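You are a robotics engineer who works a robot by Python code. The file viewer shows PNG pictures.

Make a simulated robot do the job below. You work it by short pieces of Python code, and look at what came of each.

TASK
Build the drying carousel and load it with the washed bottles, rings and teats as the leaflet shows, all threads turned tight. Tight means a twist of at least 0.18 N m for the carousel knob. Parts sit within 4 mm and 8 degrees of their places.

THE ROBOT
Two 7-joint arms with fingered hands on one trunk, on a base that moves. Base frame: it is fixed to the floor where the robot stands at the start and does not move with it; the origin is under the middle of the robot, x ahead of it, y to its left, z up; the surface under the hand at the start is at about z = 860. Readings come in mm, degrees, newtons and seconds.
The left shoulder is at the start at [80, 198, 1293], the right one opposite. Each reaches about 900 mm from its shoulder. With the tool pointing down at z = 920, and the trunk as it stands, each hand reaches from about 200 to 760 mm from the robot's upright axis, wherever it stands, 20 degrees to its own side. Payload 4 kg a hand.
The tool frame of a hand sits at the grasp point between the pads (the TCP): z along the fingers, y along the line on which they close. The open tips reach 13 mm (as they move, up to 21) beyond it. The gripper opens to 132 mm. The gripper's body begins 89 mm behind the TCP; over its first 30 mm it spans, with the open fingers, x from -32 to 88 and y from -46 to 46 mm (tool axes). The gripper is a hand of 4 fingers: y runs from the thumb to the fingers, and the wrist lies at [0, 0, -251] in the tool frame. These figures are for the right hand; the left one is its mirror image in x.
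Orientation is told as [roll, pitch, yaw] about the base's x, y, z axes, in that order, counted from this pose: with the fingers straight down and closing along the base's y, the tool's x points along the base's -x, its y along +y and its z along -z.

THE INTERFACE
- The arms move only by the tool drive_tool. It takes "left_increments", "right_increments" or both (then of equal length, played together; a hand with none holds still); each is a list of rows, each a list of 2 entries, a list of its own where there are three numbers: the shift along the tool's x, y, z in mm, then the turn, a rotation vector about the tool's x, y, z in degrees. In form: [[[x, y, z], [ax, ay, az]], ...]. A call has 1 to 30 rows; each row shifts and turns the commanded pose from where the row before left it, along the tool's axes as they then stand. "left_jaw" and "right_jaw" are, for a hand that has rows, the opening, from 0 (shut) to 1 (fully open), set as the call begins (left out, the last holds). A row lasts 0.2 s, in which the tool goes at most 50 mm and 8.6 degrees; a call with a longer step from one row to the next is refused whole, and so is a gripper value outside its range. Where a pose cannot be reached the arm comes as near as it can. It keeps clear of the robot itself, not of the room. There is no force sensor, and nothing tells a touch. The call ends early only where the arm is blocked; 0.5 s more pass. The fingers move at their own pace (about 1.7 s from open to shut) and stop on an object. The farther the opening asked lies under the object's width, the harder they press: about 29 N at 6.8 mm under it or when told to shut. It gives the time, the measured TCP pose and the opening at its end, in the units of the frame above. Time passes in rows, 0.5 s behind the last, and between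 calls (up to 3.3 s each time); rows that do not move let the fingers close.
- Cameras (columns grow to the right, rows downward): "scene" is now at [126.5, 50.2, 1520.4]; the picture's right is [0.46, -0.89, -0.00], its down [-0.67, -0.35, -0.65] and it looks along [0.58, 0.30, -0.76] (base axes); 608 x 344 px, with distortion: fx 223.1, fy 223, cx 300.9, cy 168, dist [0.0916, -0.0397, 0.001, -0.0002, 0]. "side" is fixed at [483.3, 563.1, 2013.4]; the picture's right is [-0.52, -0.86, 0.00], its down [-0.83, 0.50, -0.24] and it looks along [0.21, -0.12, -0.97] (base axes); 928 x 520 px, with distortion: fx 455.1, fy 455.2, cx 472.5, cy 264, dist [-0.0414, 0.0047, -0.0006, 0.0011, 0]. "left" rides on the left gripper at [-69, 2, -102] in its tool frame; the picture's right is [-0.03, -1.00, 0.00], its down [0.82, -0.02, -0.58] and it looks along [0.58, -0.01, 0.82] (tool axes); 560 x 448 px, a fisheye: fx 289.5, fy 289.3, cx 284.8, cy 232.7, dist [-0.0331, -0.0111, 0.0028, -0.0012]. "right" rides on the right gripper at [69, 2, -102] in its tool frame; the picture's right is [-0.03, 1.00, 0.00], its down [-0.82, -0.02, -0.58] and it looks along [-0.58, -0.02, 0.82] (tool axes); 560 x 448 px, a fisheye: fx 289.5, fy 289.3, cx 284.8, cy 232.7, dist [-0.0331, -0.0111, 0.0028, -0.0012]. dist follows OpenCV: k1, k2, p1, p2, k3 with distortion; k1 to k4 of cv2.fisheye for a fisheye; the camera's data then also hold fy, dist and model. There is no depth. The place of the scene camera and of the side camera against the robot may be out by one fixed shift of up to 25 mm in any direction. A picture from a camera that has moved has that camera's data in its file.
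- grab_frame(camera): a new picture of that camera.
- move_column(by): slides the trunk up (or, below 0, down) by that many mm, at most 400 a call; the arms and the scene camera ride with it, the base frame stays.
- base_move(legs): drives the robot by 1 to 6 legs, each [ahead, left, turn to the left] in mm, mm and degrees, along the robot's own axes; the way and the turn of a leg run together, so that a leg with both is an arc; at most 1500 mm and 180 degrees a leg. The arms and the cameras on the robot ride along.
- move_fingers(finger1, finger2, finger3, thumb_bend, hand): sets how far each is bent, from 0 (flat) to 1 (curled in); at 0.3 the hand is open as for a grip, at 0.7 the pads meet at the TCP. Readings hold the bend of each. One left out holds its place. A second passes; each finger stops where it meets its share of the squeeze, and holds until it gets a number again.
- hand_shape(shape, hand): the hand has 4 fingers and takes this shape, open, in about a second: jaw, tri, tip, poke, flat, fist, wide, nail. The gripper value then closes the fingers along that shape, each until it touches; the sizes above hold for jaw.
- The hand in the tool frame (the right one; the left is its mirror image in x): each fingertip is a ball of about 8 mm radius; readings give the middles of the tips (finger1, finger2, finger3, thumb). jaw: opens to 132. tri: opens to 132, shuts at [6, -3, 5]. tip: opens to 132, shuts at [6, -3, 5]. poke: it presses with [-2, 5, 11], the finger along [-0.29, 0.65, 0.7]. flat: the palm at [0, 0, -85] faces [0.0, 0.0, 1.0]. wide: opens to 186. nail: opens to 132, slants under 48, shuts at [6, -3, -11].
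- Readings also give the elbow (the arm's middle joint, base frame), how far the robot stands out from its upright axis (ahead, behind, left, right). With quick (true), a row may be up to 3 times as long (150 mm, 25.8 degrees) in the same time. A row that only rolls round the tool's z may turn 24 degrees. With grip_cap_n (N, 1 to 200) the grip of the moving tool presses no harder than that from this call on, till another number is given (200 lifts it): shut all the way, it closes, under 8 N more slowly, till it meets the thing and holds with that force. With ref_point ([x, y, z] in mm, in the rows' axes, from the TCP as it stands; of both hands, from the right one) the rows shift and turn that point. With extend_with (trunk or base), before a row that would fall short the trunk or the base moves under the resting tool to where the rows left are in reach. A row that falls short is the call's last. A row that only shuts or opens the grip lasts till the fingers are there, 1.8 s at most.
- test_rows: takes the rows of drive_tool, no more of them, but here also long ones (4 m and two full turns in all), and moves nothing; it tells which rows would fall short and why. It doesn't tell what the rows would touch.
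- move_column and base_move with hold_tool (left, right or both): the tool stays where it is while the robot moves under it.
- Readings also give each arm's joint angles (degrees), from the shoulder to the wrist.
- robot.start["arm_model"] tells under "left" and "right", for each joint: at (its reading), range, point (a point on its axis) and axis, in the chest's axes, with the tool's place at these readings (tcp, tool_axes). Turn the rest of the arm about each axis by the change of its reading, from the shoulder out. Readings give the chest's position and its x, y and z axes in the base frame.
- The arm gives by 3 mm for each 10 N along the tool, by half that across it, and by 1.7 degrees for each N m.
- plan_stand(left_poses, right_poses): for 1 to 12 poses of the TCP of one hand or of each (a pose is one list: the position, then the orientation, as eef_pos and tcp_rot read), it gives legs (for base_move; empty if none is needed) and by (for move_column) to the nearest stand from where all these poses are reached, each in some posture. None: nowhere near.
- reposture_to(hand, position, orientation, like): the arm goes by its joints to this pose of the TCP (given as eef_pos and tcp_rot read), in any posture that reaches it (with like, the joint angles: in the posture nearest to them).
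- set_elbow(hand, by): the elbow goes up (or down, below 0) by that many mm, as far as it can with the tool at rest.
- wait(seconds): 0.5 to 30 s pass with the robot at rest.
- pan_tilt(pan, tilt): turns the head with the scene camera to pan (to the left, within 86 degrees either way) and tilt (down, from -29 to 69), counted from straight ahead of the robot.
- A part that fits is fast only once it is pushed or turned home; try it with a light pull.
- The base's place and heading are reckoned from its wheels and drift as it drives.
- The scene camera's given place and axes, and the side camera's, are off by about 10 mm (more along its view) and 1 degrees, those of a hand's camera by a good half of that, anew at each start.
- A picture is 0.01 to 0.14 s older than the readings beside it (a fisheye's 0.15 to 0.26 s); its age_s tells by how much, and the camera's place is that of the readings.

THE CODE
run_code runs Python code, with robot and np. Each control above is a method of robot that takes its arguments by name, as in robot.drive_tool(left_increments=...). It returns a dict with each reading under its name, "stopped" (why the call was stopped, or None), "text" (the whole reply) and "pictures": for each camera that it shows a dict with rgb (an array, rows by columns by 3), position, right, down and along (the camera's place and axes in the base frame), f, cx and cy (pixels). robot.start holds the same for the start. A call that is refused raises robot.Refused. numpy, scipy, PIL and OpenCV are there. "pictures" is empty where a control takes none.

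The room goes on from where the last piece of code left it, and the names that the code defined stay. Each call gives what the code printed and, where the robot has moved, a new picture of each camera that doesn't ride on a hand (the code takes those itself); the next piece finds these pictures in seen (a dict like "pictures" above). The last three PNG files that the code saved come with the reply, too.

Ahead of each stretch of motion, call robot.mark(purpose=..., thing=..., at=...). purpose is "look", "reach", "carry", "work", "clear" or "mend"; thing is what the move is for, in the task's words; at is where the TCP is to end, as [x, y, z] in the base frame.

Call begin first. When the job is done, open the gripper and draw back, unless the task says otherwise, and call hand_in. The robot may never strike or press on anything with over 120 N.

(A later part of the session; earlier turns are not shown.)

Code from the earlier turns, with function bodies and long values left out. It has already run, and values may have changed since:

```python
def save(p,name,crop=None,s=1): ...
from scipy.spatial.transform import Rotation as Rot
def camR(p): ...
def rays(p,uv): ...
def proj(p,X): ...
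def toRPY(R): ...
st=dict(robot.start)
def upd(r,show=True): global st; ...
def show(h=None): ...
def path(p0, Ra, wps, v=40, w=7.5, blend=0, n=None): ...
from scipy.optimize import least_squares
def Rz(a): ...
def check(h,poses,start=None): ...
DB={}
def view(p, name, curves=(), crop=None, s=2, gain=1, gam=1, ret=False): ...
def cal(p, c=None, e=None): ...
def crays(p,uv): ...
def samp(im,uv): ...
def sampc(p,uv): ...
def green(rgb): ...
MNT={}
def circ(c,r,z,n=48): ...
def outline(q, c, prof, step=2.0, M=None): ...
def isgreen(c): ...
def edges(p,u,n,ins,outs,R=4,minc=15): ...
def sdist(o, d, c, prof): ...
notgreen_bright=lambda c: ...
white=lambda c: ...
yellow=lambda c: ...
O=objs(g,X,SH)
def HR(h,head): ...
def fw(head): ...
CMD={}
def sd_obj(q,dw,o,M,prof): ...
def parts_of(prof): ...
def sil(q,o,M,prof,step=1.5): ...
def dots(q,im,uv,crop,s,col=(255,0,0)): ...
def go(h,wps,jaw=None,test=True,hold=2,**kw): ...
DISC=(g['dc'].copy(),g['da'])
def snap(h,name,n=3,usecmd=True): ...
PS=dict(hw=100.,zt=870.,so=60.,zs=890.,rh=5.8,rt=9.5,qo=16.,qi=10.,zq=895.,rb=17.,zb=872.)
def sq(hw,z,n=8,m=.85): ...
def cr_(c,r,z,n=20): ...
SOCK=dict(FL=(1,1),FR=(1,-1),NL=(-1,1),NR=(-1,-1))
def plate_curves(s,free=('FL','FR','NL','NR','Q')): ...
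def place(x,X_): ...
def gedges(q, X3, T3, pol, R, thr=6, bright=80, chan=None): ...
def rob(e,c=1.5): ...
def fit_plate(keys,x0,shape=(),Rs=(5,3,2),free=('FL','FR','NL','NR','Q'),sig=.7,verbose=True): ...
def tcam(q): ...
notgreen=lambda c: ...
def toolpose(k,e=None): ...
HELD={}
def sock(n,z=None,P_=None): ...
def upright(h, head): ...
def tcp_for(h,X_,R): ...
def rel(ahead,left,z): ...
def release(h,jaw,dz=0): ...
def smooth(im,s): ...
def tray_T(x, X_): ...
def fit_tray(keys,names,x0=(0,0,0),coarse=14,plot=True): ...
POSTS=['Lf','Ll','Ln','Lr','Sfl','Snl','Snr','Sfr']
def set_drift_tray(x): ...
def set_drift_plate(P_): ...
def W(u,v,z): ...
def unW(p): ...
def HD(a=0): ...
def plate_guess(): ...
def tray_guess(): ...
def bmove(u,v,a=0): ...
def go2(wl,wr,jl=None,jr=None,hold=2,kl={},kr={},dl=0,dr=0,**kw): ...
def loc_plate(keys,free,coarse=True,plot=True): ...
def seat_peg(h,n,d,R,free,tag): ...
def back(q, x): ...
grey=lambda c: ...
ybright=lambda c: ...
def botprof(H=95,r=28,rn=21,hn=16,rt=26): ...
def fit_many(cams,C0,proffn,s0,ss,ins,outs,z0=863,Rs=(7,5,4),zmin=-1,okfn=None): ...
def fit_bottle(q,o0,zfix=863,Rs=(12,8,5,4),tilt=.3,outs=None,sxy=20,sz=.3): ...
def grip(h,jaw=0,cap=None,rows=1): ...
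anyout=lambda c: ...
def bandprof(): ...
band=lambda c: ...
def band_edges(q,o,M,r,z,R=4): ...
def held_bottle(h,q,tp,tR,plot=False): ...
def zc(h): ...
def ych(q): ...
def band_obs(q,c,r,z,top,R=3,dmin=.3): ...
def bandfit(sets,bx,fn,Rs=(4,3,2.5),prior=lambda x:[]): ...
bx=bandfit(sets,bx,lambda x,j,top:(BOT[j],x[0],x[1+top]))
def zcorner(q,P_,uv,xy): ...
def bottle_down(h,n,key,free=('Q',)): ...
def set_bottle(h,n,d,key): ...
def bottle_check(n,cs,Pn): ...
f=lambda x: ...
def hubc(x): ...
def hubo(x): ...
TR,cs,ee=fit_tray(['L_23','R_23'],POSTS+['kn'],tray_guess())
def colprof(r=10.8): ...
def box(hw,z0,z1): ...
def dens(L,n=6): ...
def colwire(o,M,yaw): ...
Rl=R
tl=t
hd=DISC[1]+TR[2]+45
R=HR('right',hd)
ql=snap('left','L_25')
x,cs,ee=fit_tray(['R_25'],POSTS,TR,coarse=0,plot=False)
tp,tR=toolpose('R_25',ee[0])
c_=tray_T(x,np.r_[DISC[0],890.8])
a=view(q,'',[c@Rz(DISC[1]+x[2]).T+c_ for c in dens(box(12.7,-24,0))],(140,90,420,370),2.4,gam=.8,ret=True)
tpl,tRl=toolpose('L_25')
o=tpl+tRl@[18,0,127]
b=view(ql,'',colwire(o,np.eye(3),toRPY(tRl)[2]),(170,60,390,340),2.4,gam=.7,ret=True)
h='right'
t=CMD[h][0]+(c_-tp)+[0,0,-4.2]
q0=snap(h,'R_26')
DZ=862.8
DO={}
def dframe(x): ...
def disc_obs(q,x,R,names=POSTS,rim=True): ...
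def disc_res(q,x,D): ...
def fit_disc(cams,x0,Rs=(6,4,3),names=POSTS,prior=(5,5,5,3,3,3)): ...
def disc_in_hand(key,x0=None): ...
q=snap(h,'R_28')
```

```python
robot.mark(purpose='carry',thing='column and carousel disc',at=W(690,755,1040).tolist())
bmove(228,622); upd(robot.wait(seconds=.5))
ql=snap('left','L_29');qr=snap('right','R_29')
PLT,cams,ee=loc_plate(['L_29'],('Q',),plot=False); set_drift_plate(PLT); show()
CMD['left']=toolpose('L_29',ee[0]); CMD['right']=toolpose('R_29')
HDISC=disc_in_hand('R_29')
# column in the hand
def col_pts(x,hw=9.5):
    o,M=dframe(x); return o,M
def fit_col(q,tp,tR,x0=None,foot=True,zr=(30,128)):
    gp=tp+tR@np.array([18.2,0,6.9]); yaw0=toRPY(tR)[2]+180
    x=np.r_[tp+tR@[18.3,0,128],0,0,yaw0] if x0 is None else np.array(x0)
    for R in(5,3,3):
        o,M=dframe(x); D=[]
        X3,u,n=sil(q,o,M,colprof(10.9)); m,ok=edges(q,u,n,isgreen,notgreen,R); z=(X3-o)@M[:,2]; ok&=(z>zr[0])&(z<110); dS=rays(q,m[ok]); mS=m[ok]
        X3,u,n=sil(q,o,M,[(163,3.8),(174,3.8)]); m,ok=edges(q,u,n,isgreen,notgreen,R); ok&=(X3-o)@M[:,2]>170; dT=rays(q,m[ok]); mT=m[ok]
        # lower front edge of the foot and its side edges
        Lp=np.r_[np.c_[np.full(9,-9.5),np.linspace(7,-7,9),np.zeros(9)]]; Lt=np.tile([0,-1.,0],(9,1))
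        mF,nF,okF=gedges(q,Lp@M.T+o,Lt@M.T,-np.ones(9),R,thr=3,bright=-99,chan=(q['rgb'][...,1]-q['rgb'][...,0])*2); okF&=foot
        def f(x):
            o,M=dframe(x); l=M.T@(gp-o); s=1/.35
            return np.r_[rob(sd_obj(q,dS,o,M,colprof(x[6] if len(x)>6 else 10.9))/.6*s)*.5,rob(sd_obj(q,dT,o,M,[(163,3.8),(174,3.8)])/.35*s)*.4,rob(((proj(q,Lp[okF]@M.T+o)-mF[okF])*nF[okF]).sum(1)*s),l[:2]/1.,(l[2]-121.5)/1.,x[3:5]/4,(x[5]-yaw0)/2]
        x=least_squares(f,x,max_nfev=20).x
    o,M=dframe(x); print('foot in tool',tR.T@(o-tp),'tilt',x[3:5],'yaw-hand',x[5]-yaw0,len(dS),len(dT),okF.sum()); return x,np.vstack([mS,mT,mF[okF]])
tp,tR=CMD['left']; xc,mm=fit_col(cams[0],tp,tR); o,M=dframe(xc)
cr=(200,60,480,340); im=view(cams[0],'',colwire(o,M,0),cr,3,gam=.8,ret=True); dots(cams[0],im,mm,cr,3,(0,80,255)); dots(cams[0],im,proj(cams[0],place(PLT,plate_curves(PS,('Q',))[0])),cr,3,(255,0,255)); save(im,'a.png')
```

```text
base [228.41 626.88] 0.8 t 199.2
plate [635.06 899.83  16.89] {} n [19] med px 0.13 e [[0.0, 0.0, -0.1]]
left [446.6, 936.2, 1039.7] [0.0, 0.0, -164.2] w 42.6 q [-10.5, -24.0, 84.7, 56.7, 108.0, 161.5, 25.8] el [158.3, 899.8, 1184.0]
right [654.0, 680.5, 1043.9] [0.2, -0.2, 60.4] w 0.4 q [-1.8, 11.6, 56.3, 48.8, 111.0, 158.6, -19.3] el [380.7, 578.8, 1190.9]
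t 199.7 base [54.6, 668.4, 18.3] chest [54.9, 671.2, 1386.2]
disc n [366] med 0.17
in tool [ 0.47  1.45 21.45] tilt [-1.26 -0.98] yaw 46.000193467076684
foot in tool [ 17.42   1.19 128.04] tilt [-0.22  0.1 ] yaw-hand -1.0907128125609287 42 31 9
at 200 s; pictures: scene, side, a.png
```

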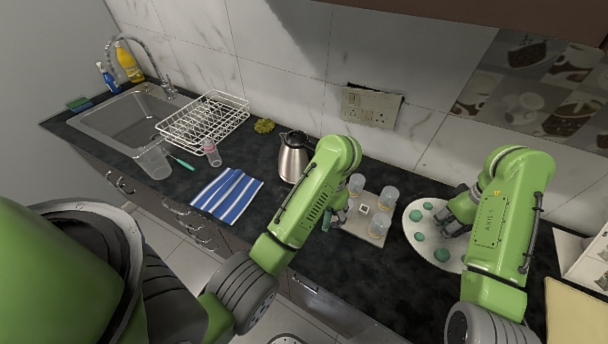

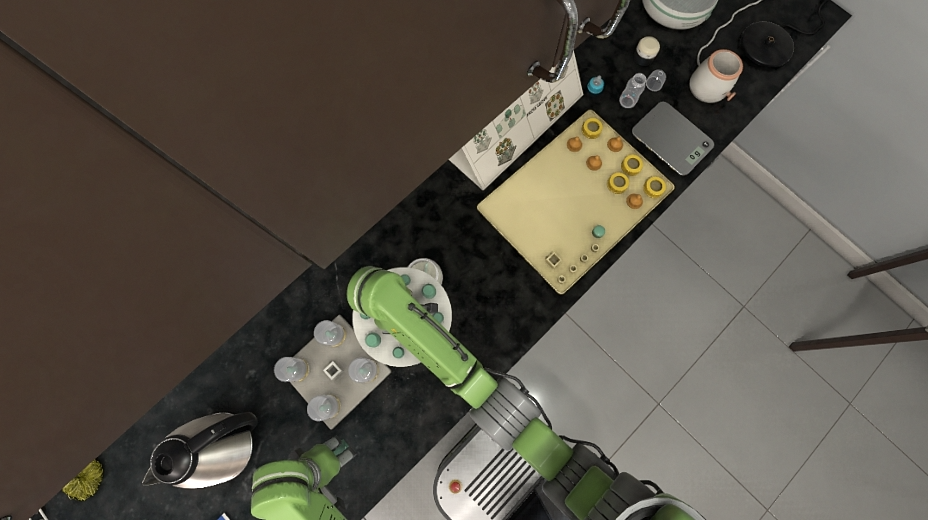

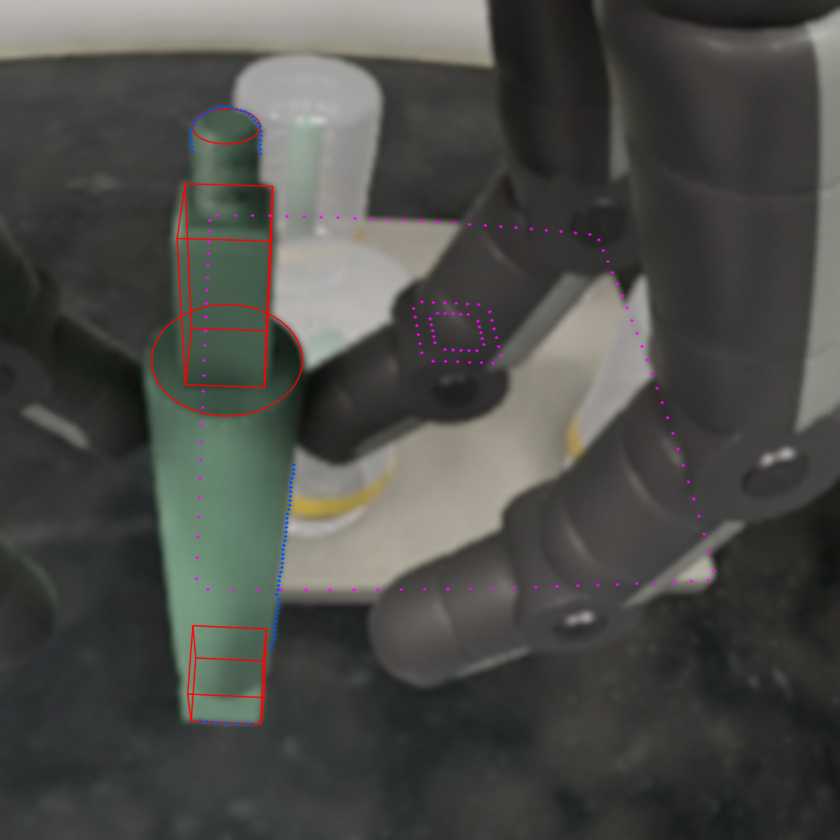

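```python
notgreen=lambda c:(green(c)<0.07)|(c.max(-1)<50)
h='left'; R=HR(h,PLT[2]); f_=fw(PLT[2]); t=sock('Q',913)-125*f_-R@[18,0,128]
robot.mark(purpose='carry',thing='column',at=(sock('Q',874)-R@[18,0,128]).tolist())
go(h,[(t,R)],v=22); show(h)
q=snap(h,'L_30'); PLT,_,cs,e=fit_plate(['L_30'],PLT,free=('Q',),Rs=(8,5,3,2)); set_drift_plate(PLT); tp,tR=toolpose('L_30',e[0])
def fit_col(q,tp,tR,x0=None,foot=True,zr=(30,128),RC=11.4):
    gp=tp+tR@np.array([18.2,0,6.9]); yaw0=toRPY(tR)[2]+180
    x=np.r_[tp+tR@[18.3,0,128],0,0,yaw0] if x0 is None else np.array(x0)
    for R in(5,3,3):
        o,M=dframe(x); D=[]
        X3,u,n=sil(q,o,M,colprof(RC)); m,ok=edges(q,u,n,isgreen,notgreen,R); z=(X3-o)@M[:,2]; ok&=(z>zr[0])&(z<110); dS=rays(q,m[ok]); mS=m[ok]
        X3,u,n=sil(q,o,M,[(163,3.8),(174,3.8)]); m,ok=edges(q,u,n,isgreen,notgreen,R); ok&=(X3-o)@M[:,2]>170; dT=rays(q,m[ok]) if ok.any() else np.zeros((0,3)); mT=m[ok]
        Lp=np.r_[np.c_[np.full(9,-9.5),np.linspace(7,-7,9),np.zeros(9)]]; Lt=np.tile([0,-1.,0],(9,1))
        mF,nF,okF=gedges(q,Lp@M.T+o,Lt@M.T,-np.ones(9),R,thr=3,bright=-99,chan=(q['rgb'][...,1]-q['rgb'][...,0])*2); okF&=foot
        def f(x):
            o,M=dframe(x); l=M.T@(gp-o); s=1/.35
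            return np.r_[rob(sd_obj(q,dS,o,M,colprof(RC))/.6*s)*.5,rob(sd_obj(q,dT,o,M,[(163,3.8),(174,3.8)])/.35*s)*.4,rob(((proj(q,Lp@M.T+o)-mF)*nF).sum(1)[okF]*s),l[:2]/1.,(l[2]-121.5)/1.,x[3:5]/4,(x[5]-yaw0)/2]
        x=least_squares(f,x,max_nfev=20).x
    o,M=dframe(x); print('foot in tool',tR.T@(o-tp),'tilt',x[3:5],'yaw-hand',x[5]-yaw0,len(dS),len(dT),okF.sum()); return x,np.vstack([mS,mT,mF[okF]])
xc,mm=fit_col(cs[0],tp,tR); o,M=dframe(xc); print('socket minus foot',Rz(-PLT[2])@(sock('Q',896)-o))
cr=(130,70,430,340); im=view(cs[0],'',colwire(o,M,0),cr,3,gam=.8,ret=True); dots(cs[0],im,mm,cr,3,(0,80,255)); dots(cs[0],im,proj(cs[0],place(PLT,plate_curves(PS,('Q',))[0])),cr,3,(255,0,255)); save(im,'a.png')
```

```text
left [495.6, 858.9, 1041.4] [0.3, -0.1, -163.3] w 42.6 q [-21.8, -8.0, 73.2, 52.8, 106.8, 163.0, 36.7] el [209.8, 875.2, 1181.5]
t 201.8 base [54.6, 668.4, 18.3] chest [55.0, 670.0, 1386.8]
plate [628.4  897.48  20.24] {} n [11] med px 0.14 e [[0.0, 0.0, 0.1]]
foot in tool [ 17.31  -0.13 127.32] tilt [ 0.16 -0.14] yaw-hand -0.968361043705011 84 28 9
socket minus foot [119.28  -7.41 -17.93]
at 202 s; pictures: scene, side, a.png
```

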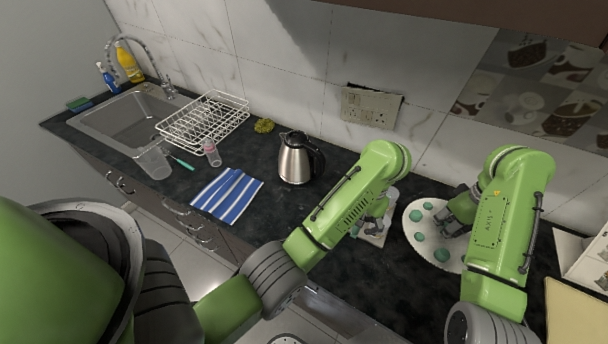

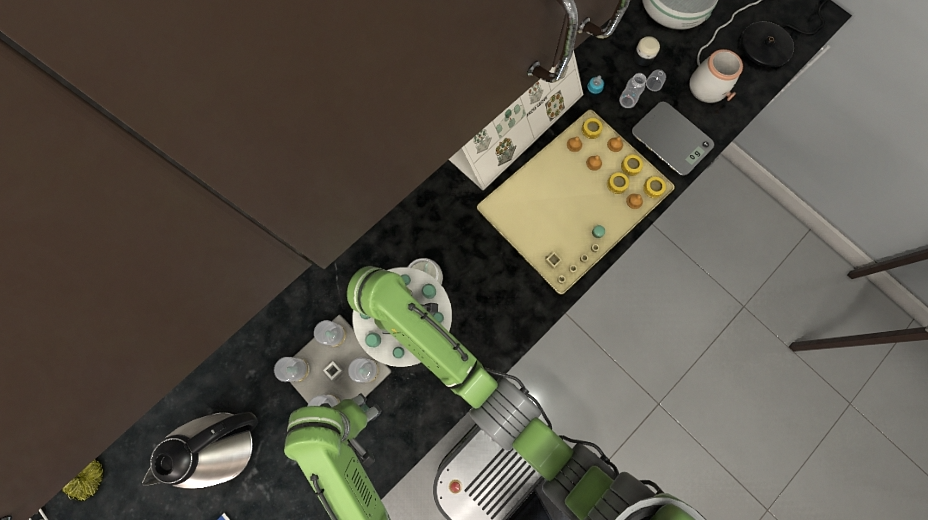

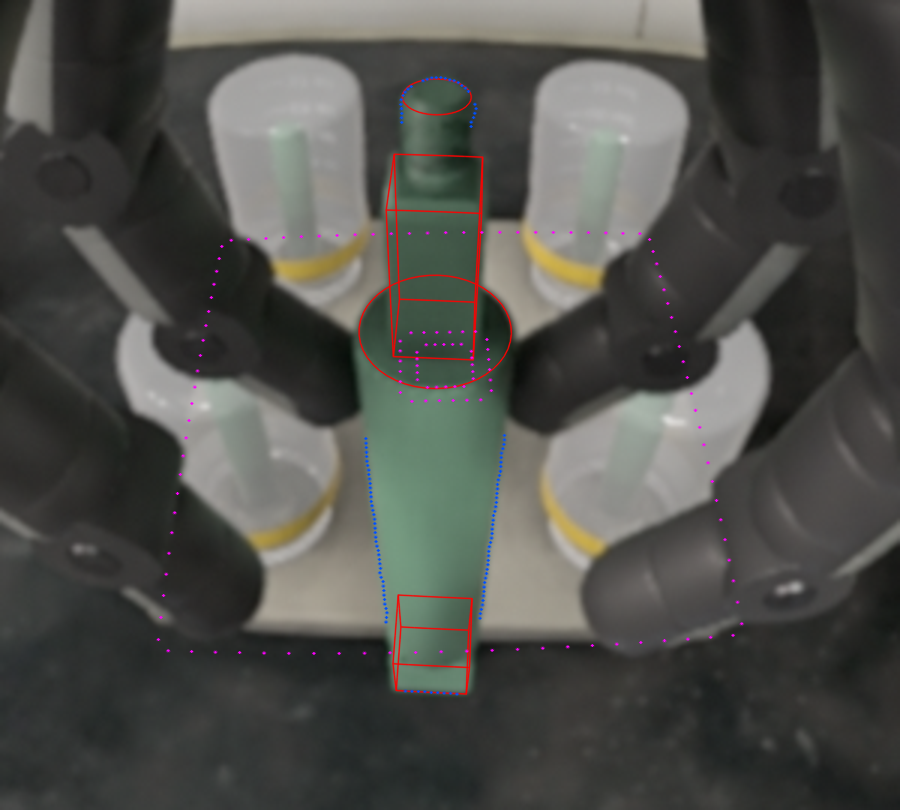

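```python
BOFF={n:np.zeros(2) for n in SOCK}
def car_curves(Q=True):
    L=[]
    X3,T3=sq(100.4,871.8,24,.96); L.append(('out',X3,T3,-1,.6))
    if Q: L+=[('g',*sq(PS['qo'],PS['zq'],8,.8),-1,1),('g',*sq(PS['qi'],PS['zq'],6,.7),1,1)]
    for n,(a,b) in SOCK.items():
        c=np.array([a*60.,b*60.])+BOFF[n]
        for top in(0,1): L.append(('band',*cr_(c,bx[0],bx[1+top]+11,70),1 if top else -1,.5))
    return L
def car_obs(q,x,R,Q=True):
    out=[]; Y=ych(q)
    for kind,X3,T3,pol,w in car_curves(Q):
        Xw=place(x,X3); Tw=T3@Rz(x[2]).T; v=q['position']-Xw; N=np.cross(Tw,[0,0,1]); dn=(N*v).sum(1)/np.linalg.norm(v[:,:2],axis=1)
        P_=np.full(len(X3),float(pol)); ww=np.full(len(X3),float(w))
        if kind=='band':
            m,n,ok=gedges(q,Xw,Tw,P_,R,thr=6,bright=-99,chan=Y); ok&=dn>.3
            ok&=(samp(Y,m+2*pol*n)>50)&(samp(q['rgb'].mean(-1),m-2.5*pol*n)>75)
        else:
            m,n,ok=gedges(q,Xw,Tw,P_,R)
            ci=sampc(q,m+2*pol*n); ok&=abs(green(ci))<.06
            if kind=='out': ww[dn>.02]*=.35
        out.append((X3[ok],m[ok],n[ok],ww[ok]))
    return [np.concatenate([o[i] for o in out]) for i in range(4)]
def fit_car(keys,x0,Rs=(6,4,2.5,2),Q=True,sig=.7):
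    x=np.r_[x0,np.zeros(6*len(keys))]; cam=lambda x,i:cal(DB[keys[i]],None,x[3+6*i:9+6*i])
    for R in Rs:
        D=[car_obs(cam(x,i),x,R,Q) for i in range(len(keys))]
        f=lambda x:np.concatenate([rob(((proj(cam(x,i),place(x,X3))-m)*n).sum(1)/(.4 if R<4 else 1.2))*w*.6 for i,(X3,m,n,w) in enumerate(D)]+[(x[3:].reshape(-1,6)/[sig,sig,sig,.12,.12,.12]).ravel()])
        so=least_squares(f,x,max_nfev=20); x=so.x
    e=np.concatenate([((proj(cam(x,i),place(x,X3))-m)*n).sum(1) for i,(X3,m,n,w) in enumerate(D)])
    print('car',x[:3],'n',[len(d[0]) for d in D],'med px',np.median(abs(e)).round(2),'e',x[3:].reshape(-1,6)[:,:3].round(1).tolist())
    return x[:3],[cam(x,i) for i in range(len(keys))],x[3:].reshape(-1,6),D
def car_pts(x,Q=True): return place(x,np.vstack([c[1][::(3 if c[0]=='band' else 1)] for c in car_curves(Q)]))
fit_car(['L_22','R_22'],np.array([641.43,895.57,16.17]))
fit_car(['L_29'],np.array([635.06,899.83,16.89]),Q=False)
PLT,cs,e,D=fit_car(['L_30'],np.array([635.06,899.83,16.89]),Q=False); set_drift_plate(PLT); tp,tR=toolpose('L_30',e[0])
xc,mm=fit_col(cs[0],tp,tR); o,M=dframe(xc); print('socket minus foot',Rz(-PLT[2])@(sock('Q',896)-o))
im=view(cs[0],'',(),cr,2.5,gam=.8,ret=True); dots(cs[0],im,car_pts(PLT,False) is None or proj(cs[0],car_pts(PLT,False)),cr,2.5,(255,0,255)); dots(cs[0],im,D[0][1],cr,2.5,(0,80,255)); save(im,'a.png')
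```

```text
car [642.15 893.85  16.21] n [278, 154] med px 0.46 e [[-0.0, -0.2, -0.9], [0.0, 0.2, -0.9]]
car [635.35 900.04  17.14] n [62] med px 0.39 e [[0.0, 0.0, -0.2]]
car [636.14 900.57  16.99] n [141] med px 0.28 e [[0.0, 0.0, -0.5]]
foot in tool [ 17.31  -0.12 127.32] tilt [ 0.14 -0.07] yaw-hand -0.968707124349983 84 28 9
socket minus foot [127.96   0.05 -17.32]
at 202 s; pictures: a.png
```

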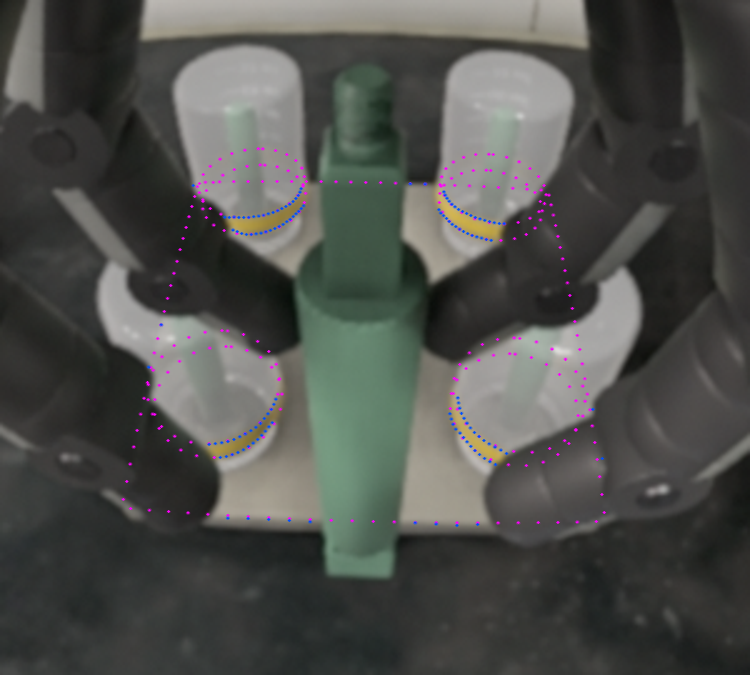

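```python
Pq,_,cq,_=fit_plate(['L_22'],np.array([641.43,895.57,16.17]),free=('Q',),verbose=False)
for n in SOCK:
    s_=sock(n,874,Pq); y=bandfit([(cq[0],0)],np.zeros(2),lambda x,j,top:(s_[:2]+x[:2],bx[0],bx[1+top]+11),prior=lambda x:x/2); BOFF[n]=(Rz(-Pq[2])@np.r_[y,0])[:2]
print(BOFF)
HELD['left']=(tR.T@(o-tp),tR.T@M[:,2])
R=upright(h,PLT[2]+0.3); t=CMD[h][0]+(tcp_for(h,sock('Q',908),R)-tp)
go(h,[(t+[0,0,4],R),(t,R)],v=22,blend=.4); show(h)
q=snap(h,'L_31'); Pn,cs,e,D=fit_car(['L_31'],PLT); tp,tR=toolpose('L_31',e[0])
xc,mm=fit_col(cs[0],tp,tR); o,M=dframe(xc); print('socket minus foot',Rz(-Pn[2])@(sock('Q',896,Pn)-o),xc[5]-Pn[2])
cr=(215,230,335,350); im=view(cs[0],'',[],cr,7,gam=1,ret=True); dots(cs[0],im,proj(cs[0],np.vstack(colwire(o,M,0)[6:8])),cr,7); dots(cs[0],im,proj(cs[0],car_pts(Pn)),cr,7,(255,0,255)); save(im,'a.png')
```

```text
[1.67 0.39] [np.int64(45), np.int64(45)] 0.30937889187724626
[ 1.67 -0.65] [np.int64(45), np.int64(45)] 0.2117165741304412
[0.59 0.71] [np.int64(42), np.int64(42)] 0.1955233859087179
[ 0.4  -1.74] [np.int64(30), np.int64(29)] 0.19506998115512098
{'FL': array([ 1.71, -0.09]), 'FR': array([ 1.42, -1.09]), 'NL': array([0.76, 0.51]), 'NR': array([-0.1 , -1.79])}
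left [619.1, 894.5, 1036.4] [0.2, -0.2, -162.8] w 42.6 q [-17.1, 31.3, 35.5, 44.8, 121.8, 145.8, 47.6] el [321.6, 888.8, 1211.1]
t 205.0 base [54.6, 668.4, 18.3] chest [55.1, 672.2, 1386.3]
car [634.16 900.18  17.1 ] n [173] med px 0.31 e [[0.0, 0.0, 0.1]]
foot in tool [ 17.63  -0.43 127.44] tilt [ 0.27 -0.18] yaw-hand -0.9823528140988245 83 32 9
socket minus foot [ -2.39   0.39 -12.56] -0.9095101934959509
at 205 s; pictures: scene, side, a.png
```

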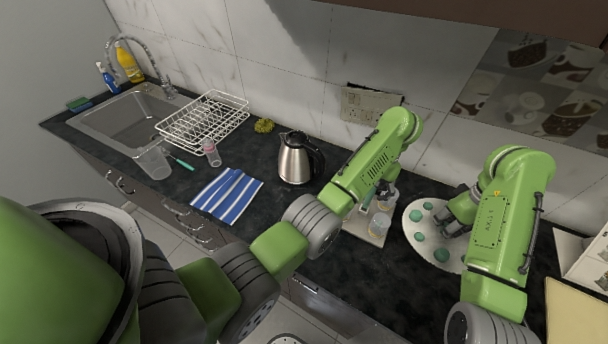

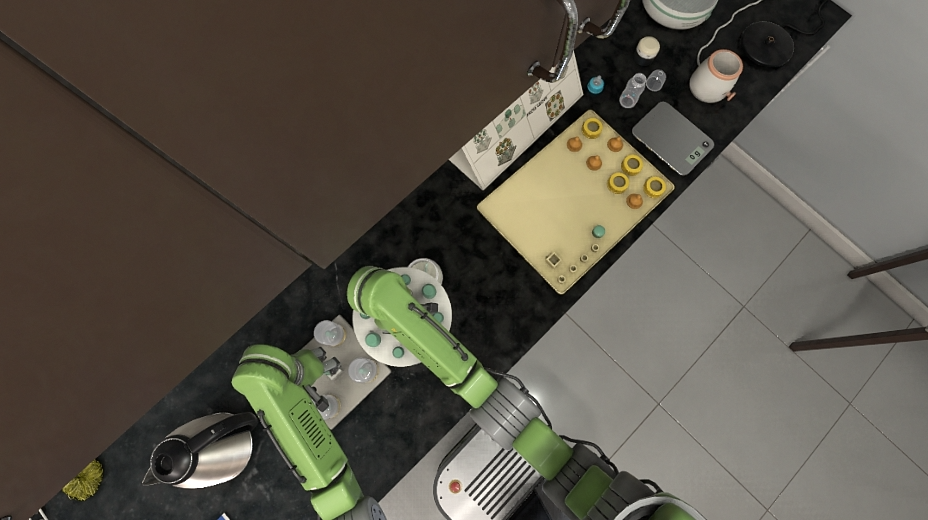

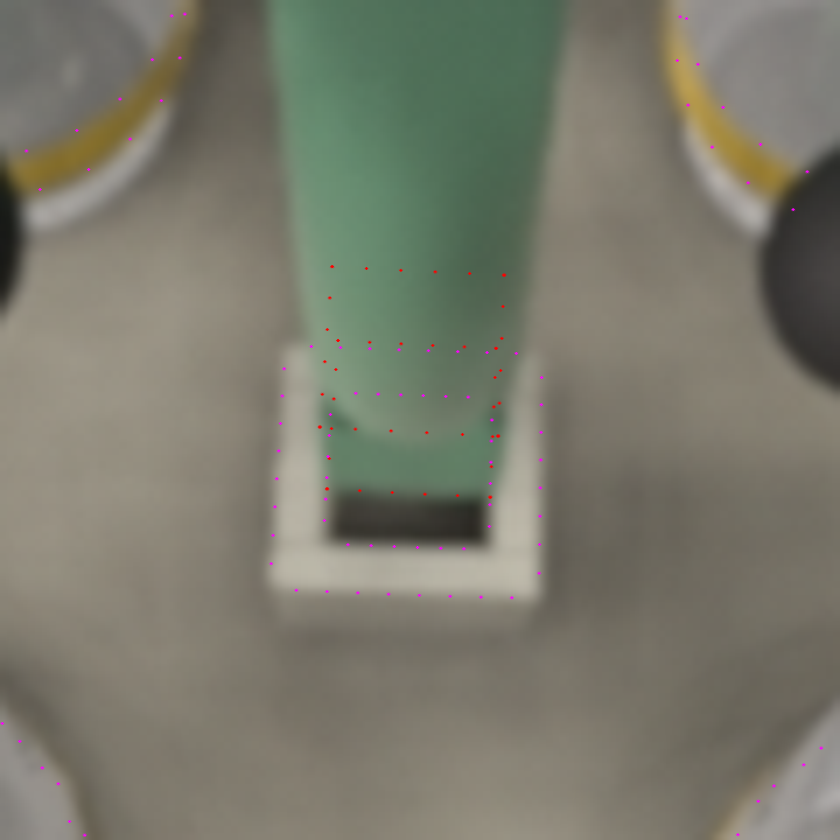

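```python
d=sock('Q',896,Pn)-o; R2=Rz(.9)@R; foot=R@(tR.T@(o-tp)); t0=CMD[h][0]+d+foot-Rz(.9)@foot; R=R2
go(h,[(t0+[0,0,4],R),(t0+[0,0,-9],R)],v=4); print(CMD[h][0],zc(h),st[h+'_fingertips'])
q=snap(h,'L_32',usecmd=False); Pn,cs,e,D=fit_car(['L_32'],Pn); tp,tR=toolpose('L_32',e[0]); print('tool z',tp[2])
save(np.hstack([view(cal(DB[k]),'',[],(205,90,345,330),3.5,gam=.9,ret=True) for k in('L_31','L_32')]),'a.png')
```

```text
[ 618.48  895.29 1014.15] [ 618.37  895.13 1014.27] [[-18.0, 28.7, 4.4], [18.4, 16.9, 7.0], [18.3, -16.8, 6.9], [-17.5, -29.3, 5.3]]
car [633.72 900.03  17.13] n [181] med px 0.26 e [[0.0, 0.0, 0.4]]
tool z 1014.6231233174423
at 207 s; pictures: scene, side, a.png
```

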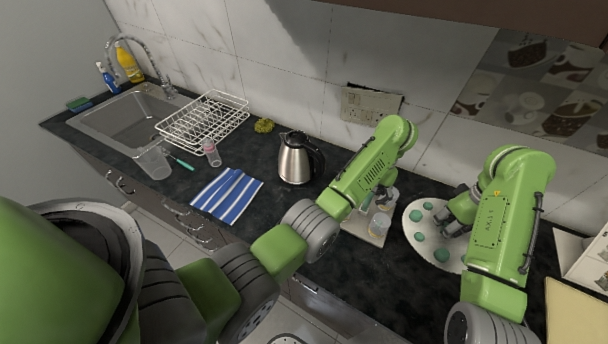

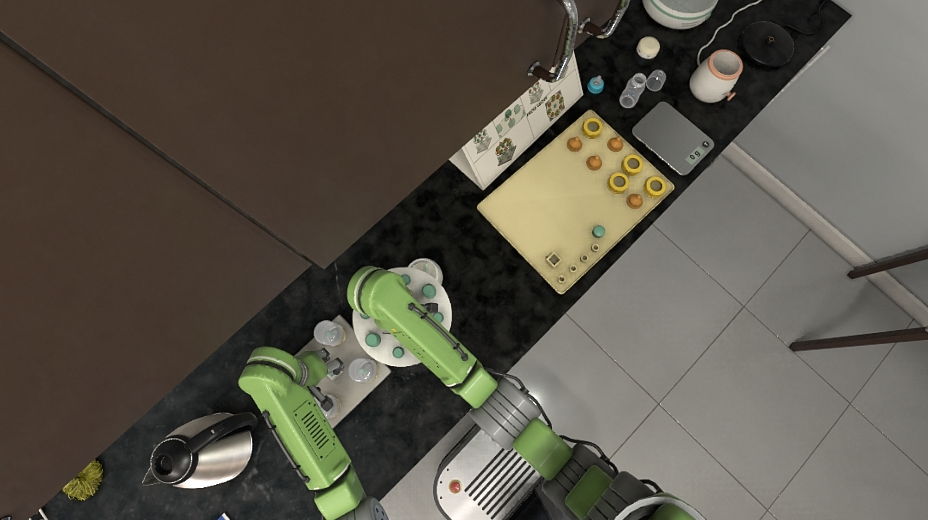

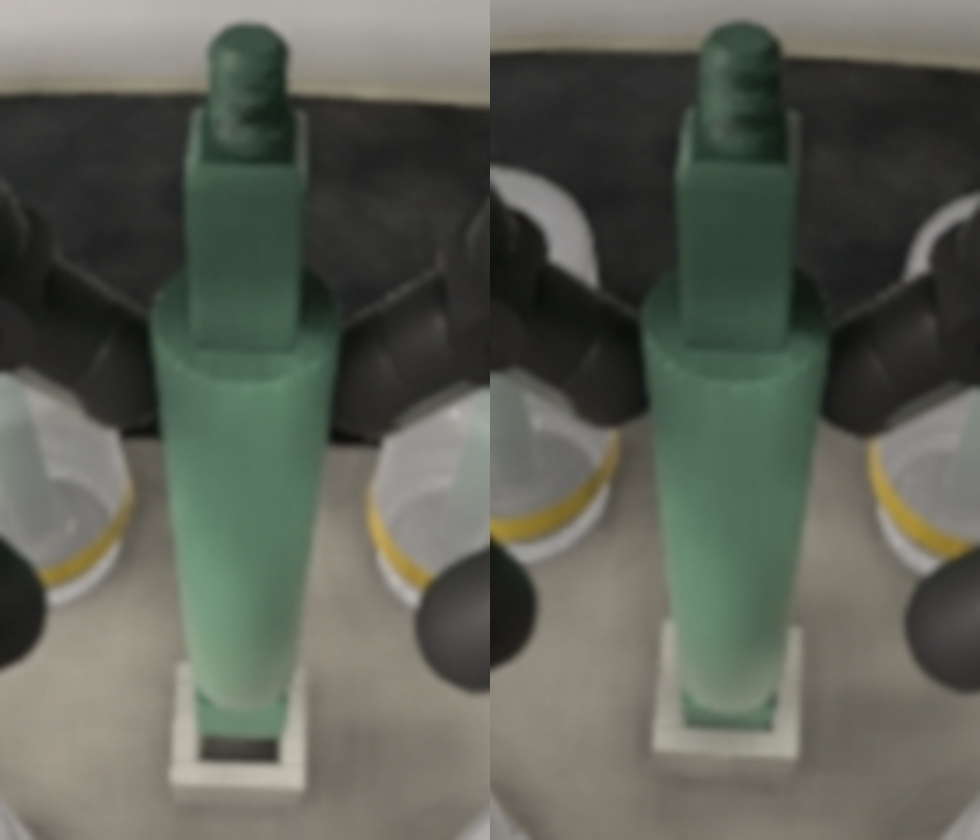

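```python
robot.mark(purpose='work',thing='column',at=(t0+[0,0,-22]).tolist())
go(h,[(t0+[0,0,-26],R)],v=4); print(CMD[h][0],zc(h),st[h+'_fingertips'])
def col_height(key):
    q=snap('left',key,usecmd=False); P_,cs,e,D=fit_car([key],Pn,sig=1.2); tp,tR=toolpose(key,e[0])
    x,mm=fit_col(cs[0],tp,tR,foot=False); o,M=dframe(x); print('tool z',tp[2],'foot',Rz(-P_[2])@(o-np.r_[P_[:2],0]),'top',Rz(-P_[2])@(o+174*M[:,2]-np.r_[P_[:2],0])); return o[2]
z1=col_height('L_33')
save(np.hstack([view(cal(DB[k]),'',[],(205,90,345,330),3,gam=.9,ret=True) for k in('L_32','L_33')]),'a.png')
```

```text
[618.48 895.29 997.15] [ 617.43  894.63 1002.  ] [[-18.0, 28.7, 4.4], [17.7, 17.3, 6.0], [18.0, -15.6, 5.9], [-17.5, -29.3, 5.3]]
car [632.82 899.44  17.2 ] n [196] med px 0.27 e [[0.0, 0.0, 0.1]]
foot in tool [ 14.83  -1.13 126.75] tilt [-0.27  0.82] yaw-hand -1.3310482174233584e-06 82 30 0
tool z 1002.1225734841676 foot [ -1.    -0.05 875.4 ] top [   1.63    0.01 1049.38]
at 209 s; pictures: scene, side, a.png
```

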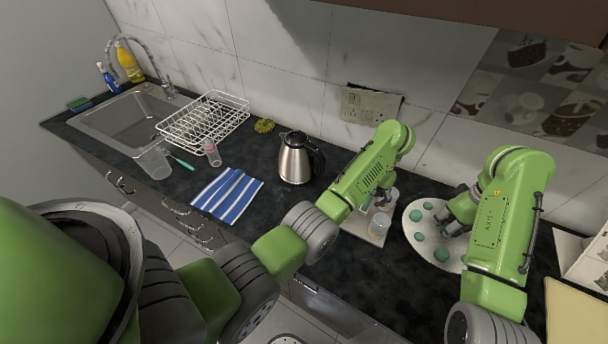

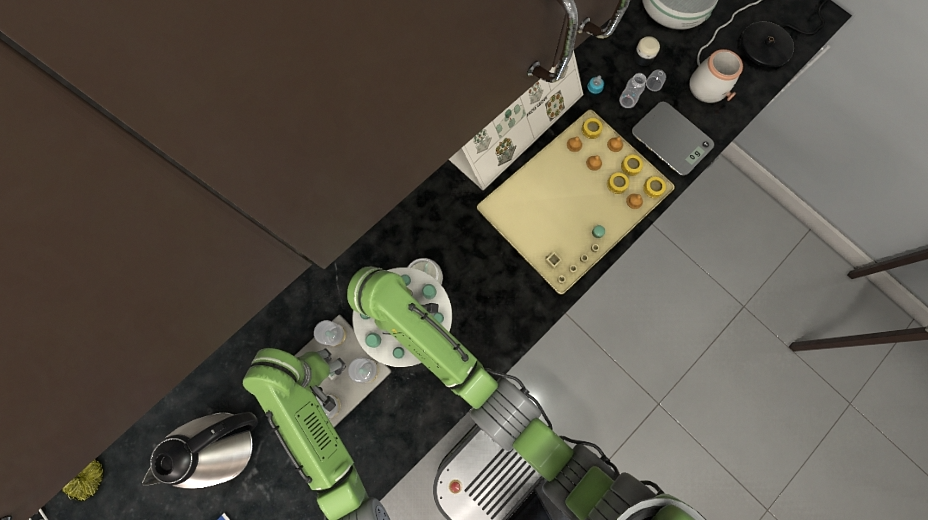

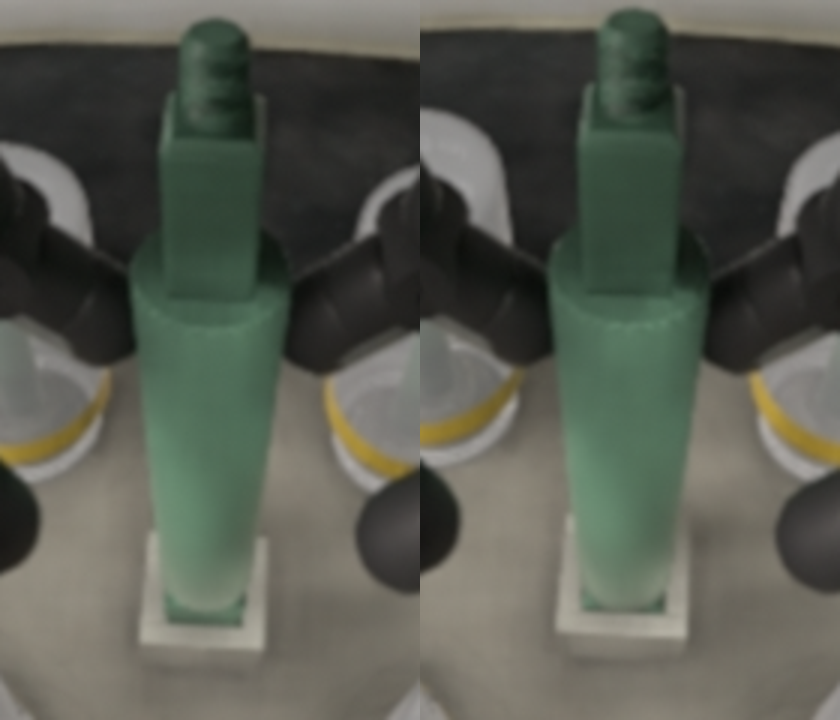

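```python
go(h,[(t0+[0,0,-16.5],R)],v=5,hold=2); print(CMD[h][0],zc(h),st[h+'_fingertips'])
z2=col_height('L_34')
save(np.hstack([view(cal(DB[k]),'',[],(205,90,345,330),3,gam=.9,ret=True) for k in('L_33','L_34')]),'a.png')
```

```text
[ 618.48  895.29 1006.65] [ 617.35  895.6  1005.34] [[-18.0, 28.7, 4.4], [18.2, 17.0, 7.1], [18.4, -17.3, 7.2], [-17.5, -29.3, 5.3]]
car [633.28 900.55  17.18] n [192] med px 0.29 e [[0.0, 0.0, -0.3]]
foot in tool [ 18.52  -0.94 127.94] tilt [ 0.27 -0.35] yaw-hand 6.983099432034123e-07 80 25 0
tool z 1005.0031210264573 foot [  0.76   0.14 876.91] top [  -0.51   -0.33 1050.91]
at 211 s; pictures: scene, side, a.png
```

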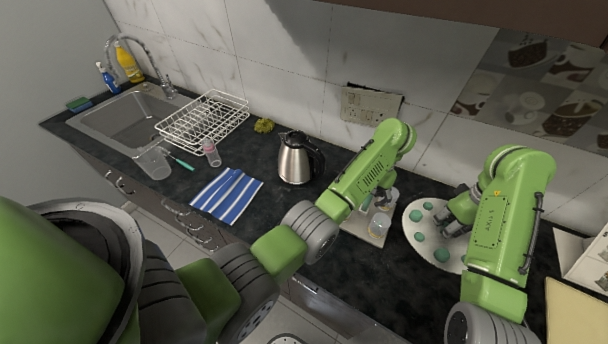

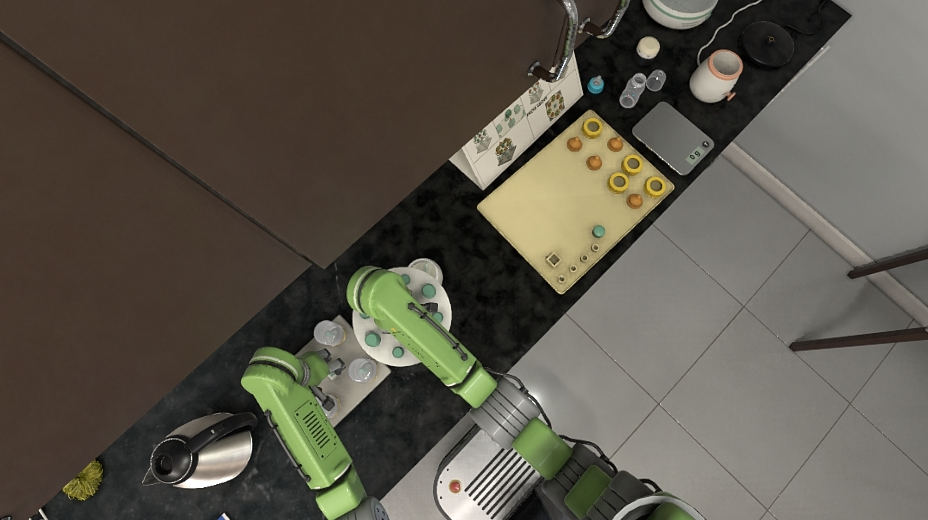

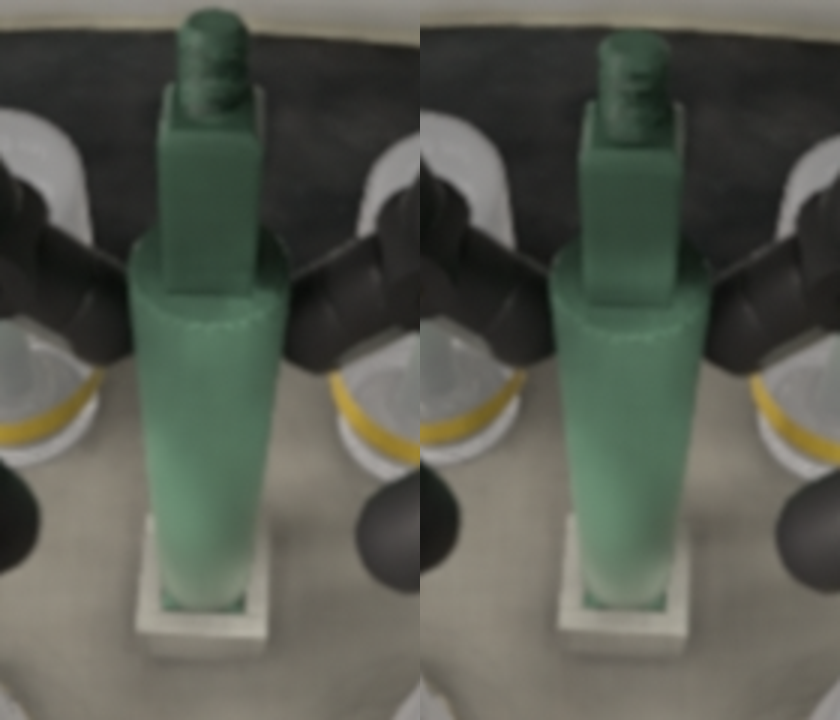

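```python
PLT=np.array([633.5,900.2,17.15]); set_drift_plate(PLT)
def vcam(h,p,R):
    q=dict(DB['L_34']); q['h']=h; q['position']=p+R@MNT[h][0]; q['right'],q['down'],q['along']=(R@MNT[h][1]).T; return cal(q)
def HRt(h,head,tilt): return Rz(head)@Rot.from_euler('y',-tilt,degrees=True).as_matrix()@HR(h,0)
c=sock('Q',1060)
for (u,v,z,hd,ti) in[(690,790,1050,-36,25),(690,790,1040,-36,35),(680,790,1030,-35,40)]:
    p=W(u,v,z);R=HRt('left',HD(hd),ti); q=vcam('left',p,R)
    uv=np.array([559,447])-proj(q,circ(c,109,1064,9)); print(unW(q['position']),uv.round().astype(int).tolist(),(np.array([559,447])-proj(q,[sock('Q',896),sock('NL',896),sock('FR',896)])).round().tolist())
    p0,Rl=CMD['left']; print(check('left',path(p0,Rl,[(p0-45*fw(PLT[2])+[0,0,12],Rl),(p,R)],v=25,blend=.6),(p0,Rl)))
```

```text
[ 605.92  847.12 1111.9 ] [[255, 99], [200, 105], [171, 119], [209, 133], [328, 137], [387, 127], [369, 112], [317, 101], [255, 99]] [[277.0, 246.0], [261.0, 293.0], [287.0, 214.0]]
True
[ 598.48  852.53 1083.32] [[255, 128], [201, 131], [173, 136], [210, 141], [327, 144], [385, 142], [366, 136], [315, 130], [255, 128]] [[276.0, 274.0], [260.0, 317.0], [287.0, 244.0]]
True
[ 584.65  852.84 1063.5 ] [[256, 139], [203, 139], [175, 140], [209, 139], [319, 140], [378, 145], [362, 143], [314, 140], [256, 139]] [[274.0, 280.0], [255.0, 319.0], [286.0, 254.0]]
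True
at 211 s; pictures: scene, side
```

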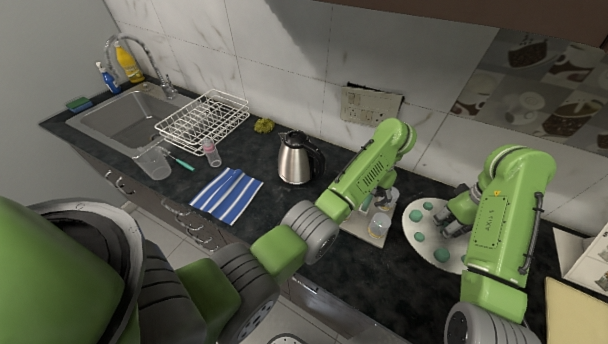

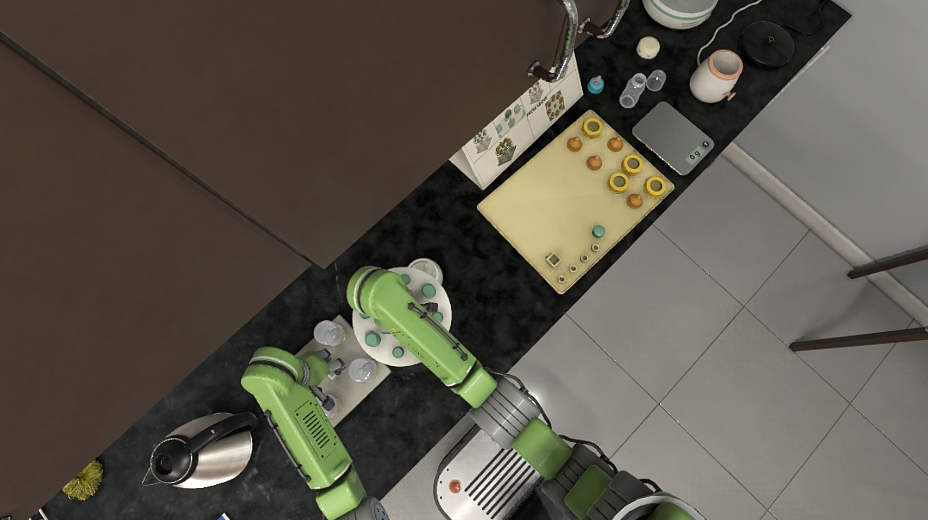

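```python
p=W(690,790,1052);R=HRt('left',HD(-36),28)
robot.mark(purpose='clear',thing='column',at=p.tolist())
release('left',0.33,dz=-2); p0,Rl=CMD['left']
go('left',[(p0-45*fw(PLT[2])+[0,0,22],Rl),(p,R)],v=25,blend=.6,jaw=1.0,hold=3); show()
q=snap('left','L_35'); Pn,cs,e,D=fit_car(['L_35'],PLT); q=cs[0]; CMD['left']=toolpose('L_35',e[0])
def fit_col_fixed(q,P_):
    c=sock('Q',875,P_); x=np.r_[c,0,0,P_[2]]
    for R in(5,3):
        o,M=dframe(x)
        X3,u,n=sil(q,o,M,colprof(11.4)); m,ok=edges(q,u,n,isgreen,notgreen,R); z=(X3-o)@M[:,2]; ok&=(z>30)&(z<130); dS=rays(q,m[ok]); mS=m[ok]
        X3,u,n=sil(q,o,M,[(163,3.8),(174,3.8)],.7); m,ok=edges(q,u,n,isgreen,notgreen,3); ok&=(X3-o)@M[:,2]>166; dT=rays(q,m[ok]); mT=m[ok]
        def f(x):
            o,M=dframe(x); return np.r_[rob(sd_obj(q,dS,o,M,colprof(11.4))/.4)*.5,rob(sd_obj(q,dT,o,M,[(163,3.8),(174,3.8)])/.4)*.5,(x[:2]-c[:2])/.4,(x[2]-875)/3,x[3:5]/.3,x[5]-P_[2]]
        x=least_squares(f,x).x
    o,M=dframe(x); print('column foot',Rz(-P_[2])@(o-np.r_[P_[:2],0]),'top',Rz(-P_[2])@(o+174*M[:,2]-np.r_[P_[:2],0])); return x,np.vstack([mS,mT])
xc,mm=fit_col_fixed(q,Pn); COLX=xc.copy(); PL35=Pn.copy(); Q35=q
cr=(140,80,420,360); im=view(q,'',colwire(*dframe(xc),0),cr,3,gam=.9,ret=True); dots(q,im,D[0][1],cr,3,(0,80,255)); dots(q,im,mm,cr,3,(0,80,255)); save(im,'a.png')
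```

```text
left [450.1, 960.2, 1053.4] [0.2, 28.0, 161.9] w 131.9 q [4.5, -25.5, 54.3, 102.4, 146.0, 138.8, 5.5] el [97.8, 899.1, 1103.7]
right [652.9, 679.8, 1045.4] [0.2, -0.2, 60.4] w 0.0 q [-1.8, 11.6, 57.4, 47.9, 110.4, 159.2, -19.9] el [381.9, 577.4, 1194.0]
t 215.6 base [54.6, 668.4, 18.3] chest [53.5, 671.6, 1382.3]
car [636.   898.59  16.82] n [238] med px 0.24 e [[0.0, 0.0, -0.6]]
column foot [  0.1    0.32 875.07] top [  -0.58   -0.09 1049.07]
at 216 s; pictures: scene, side, a.png
```

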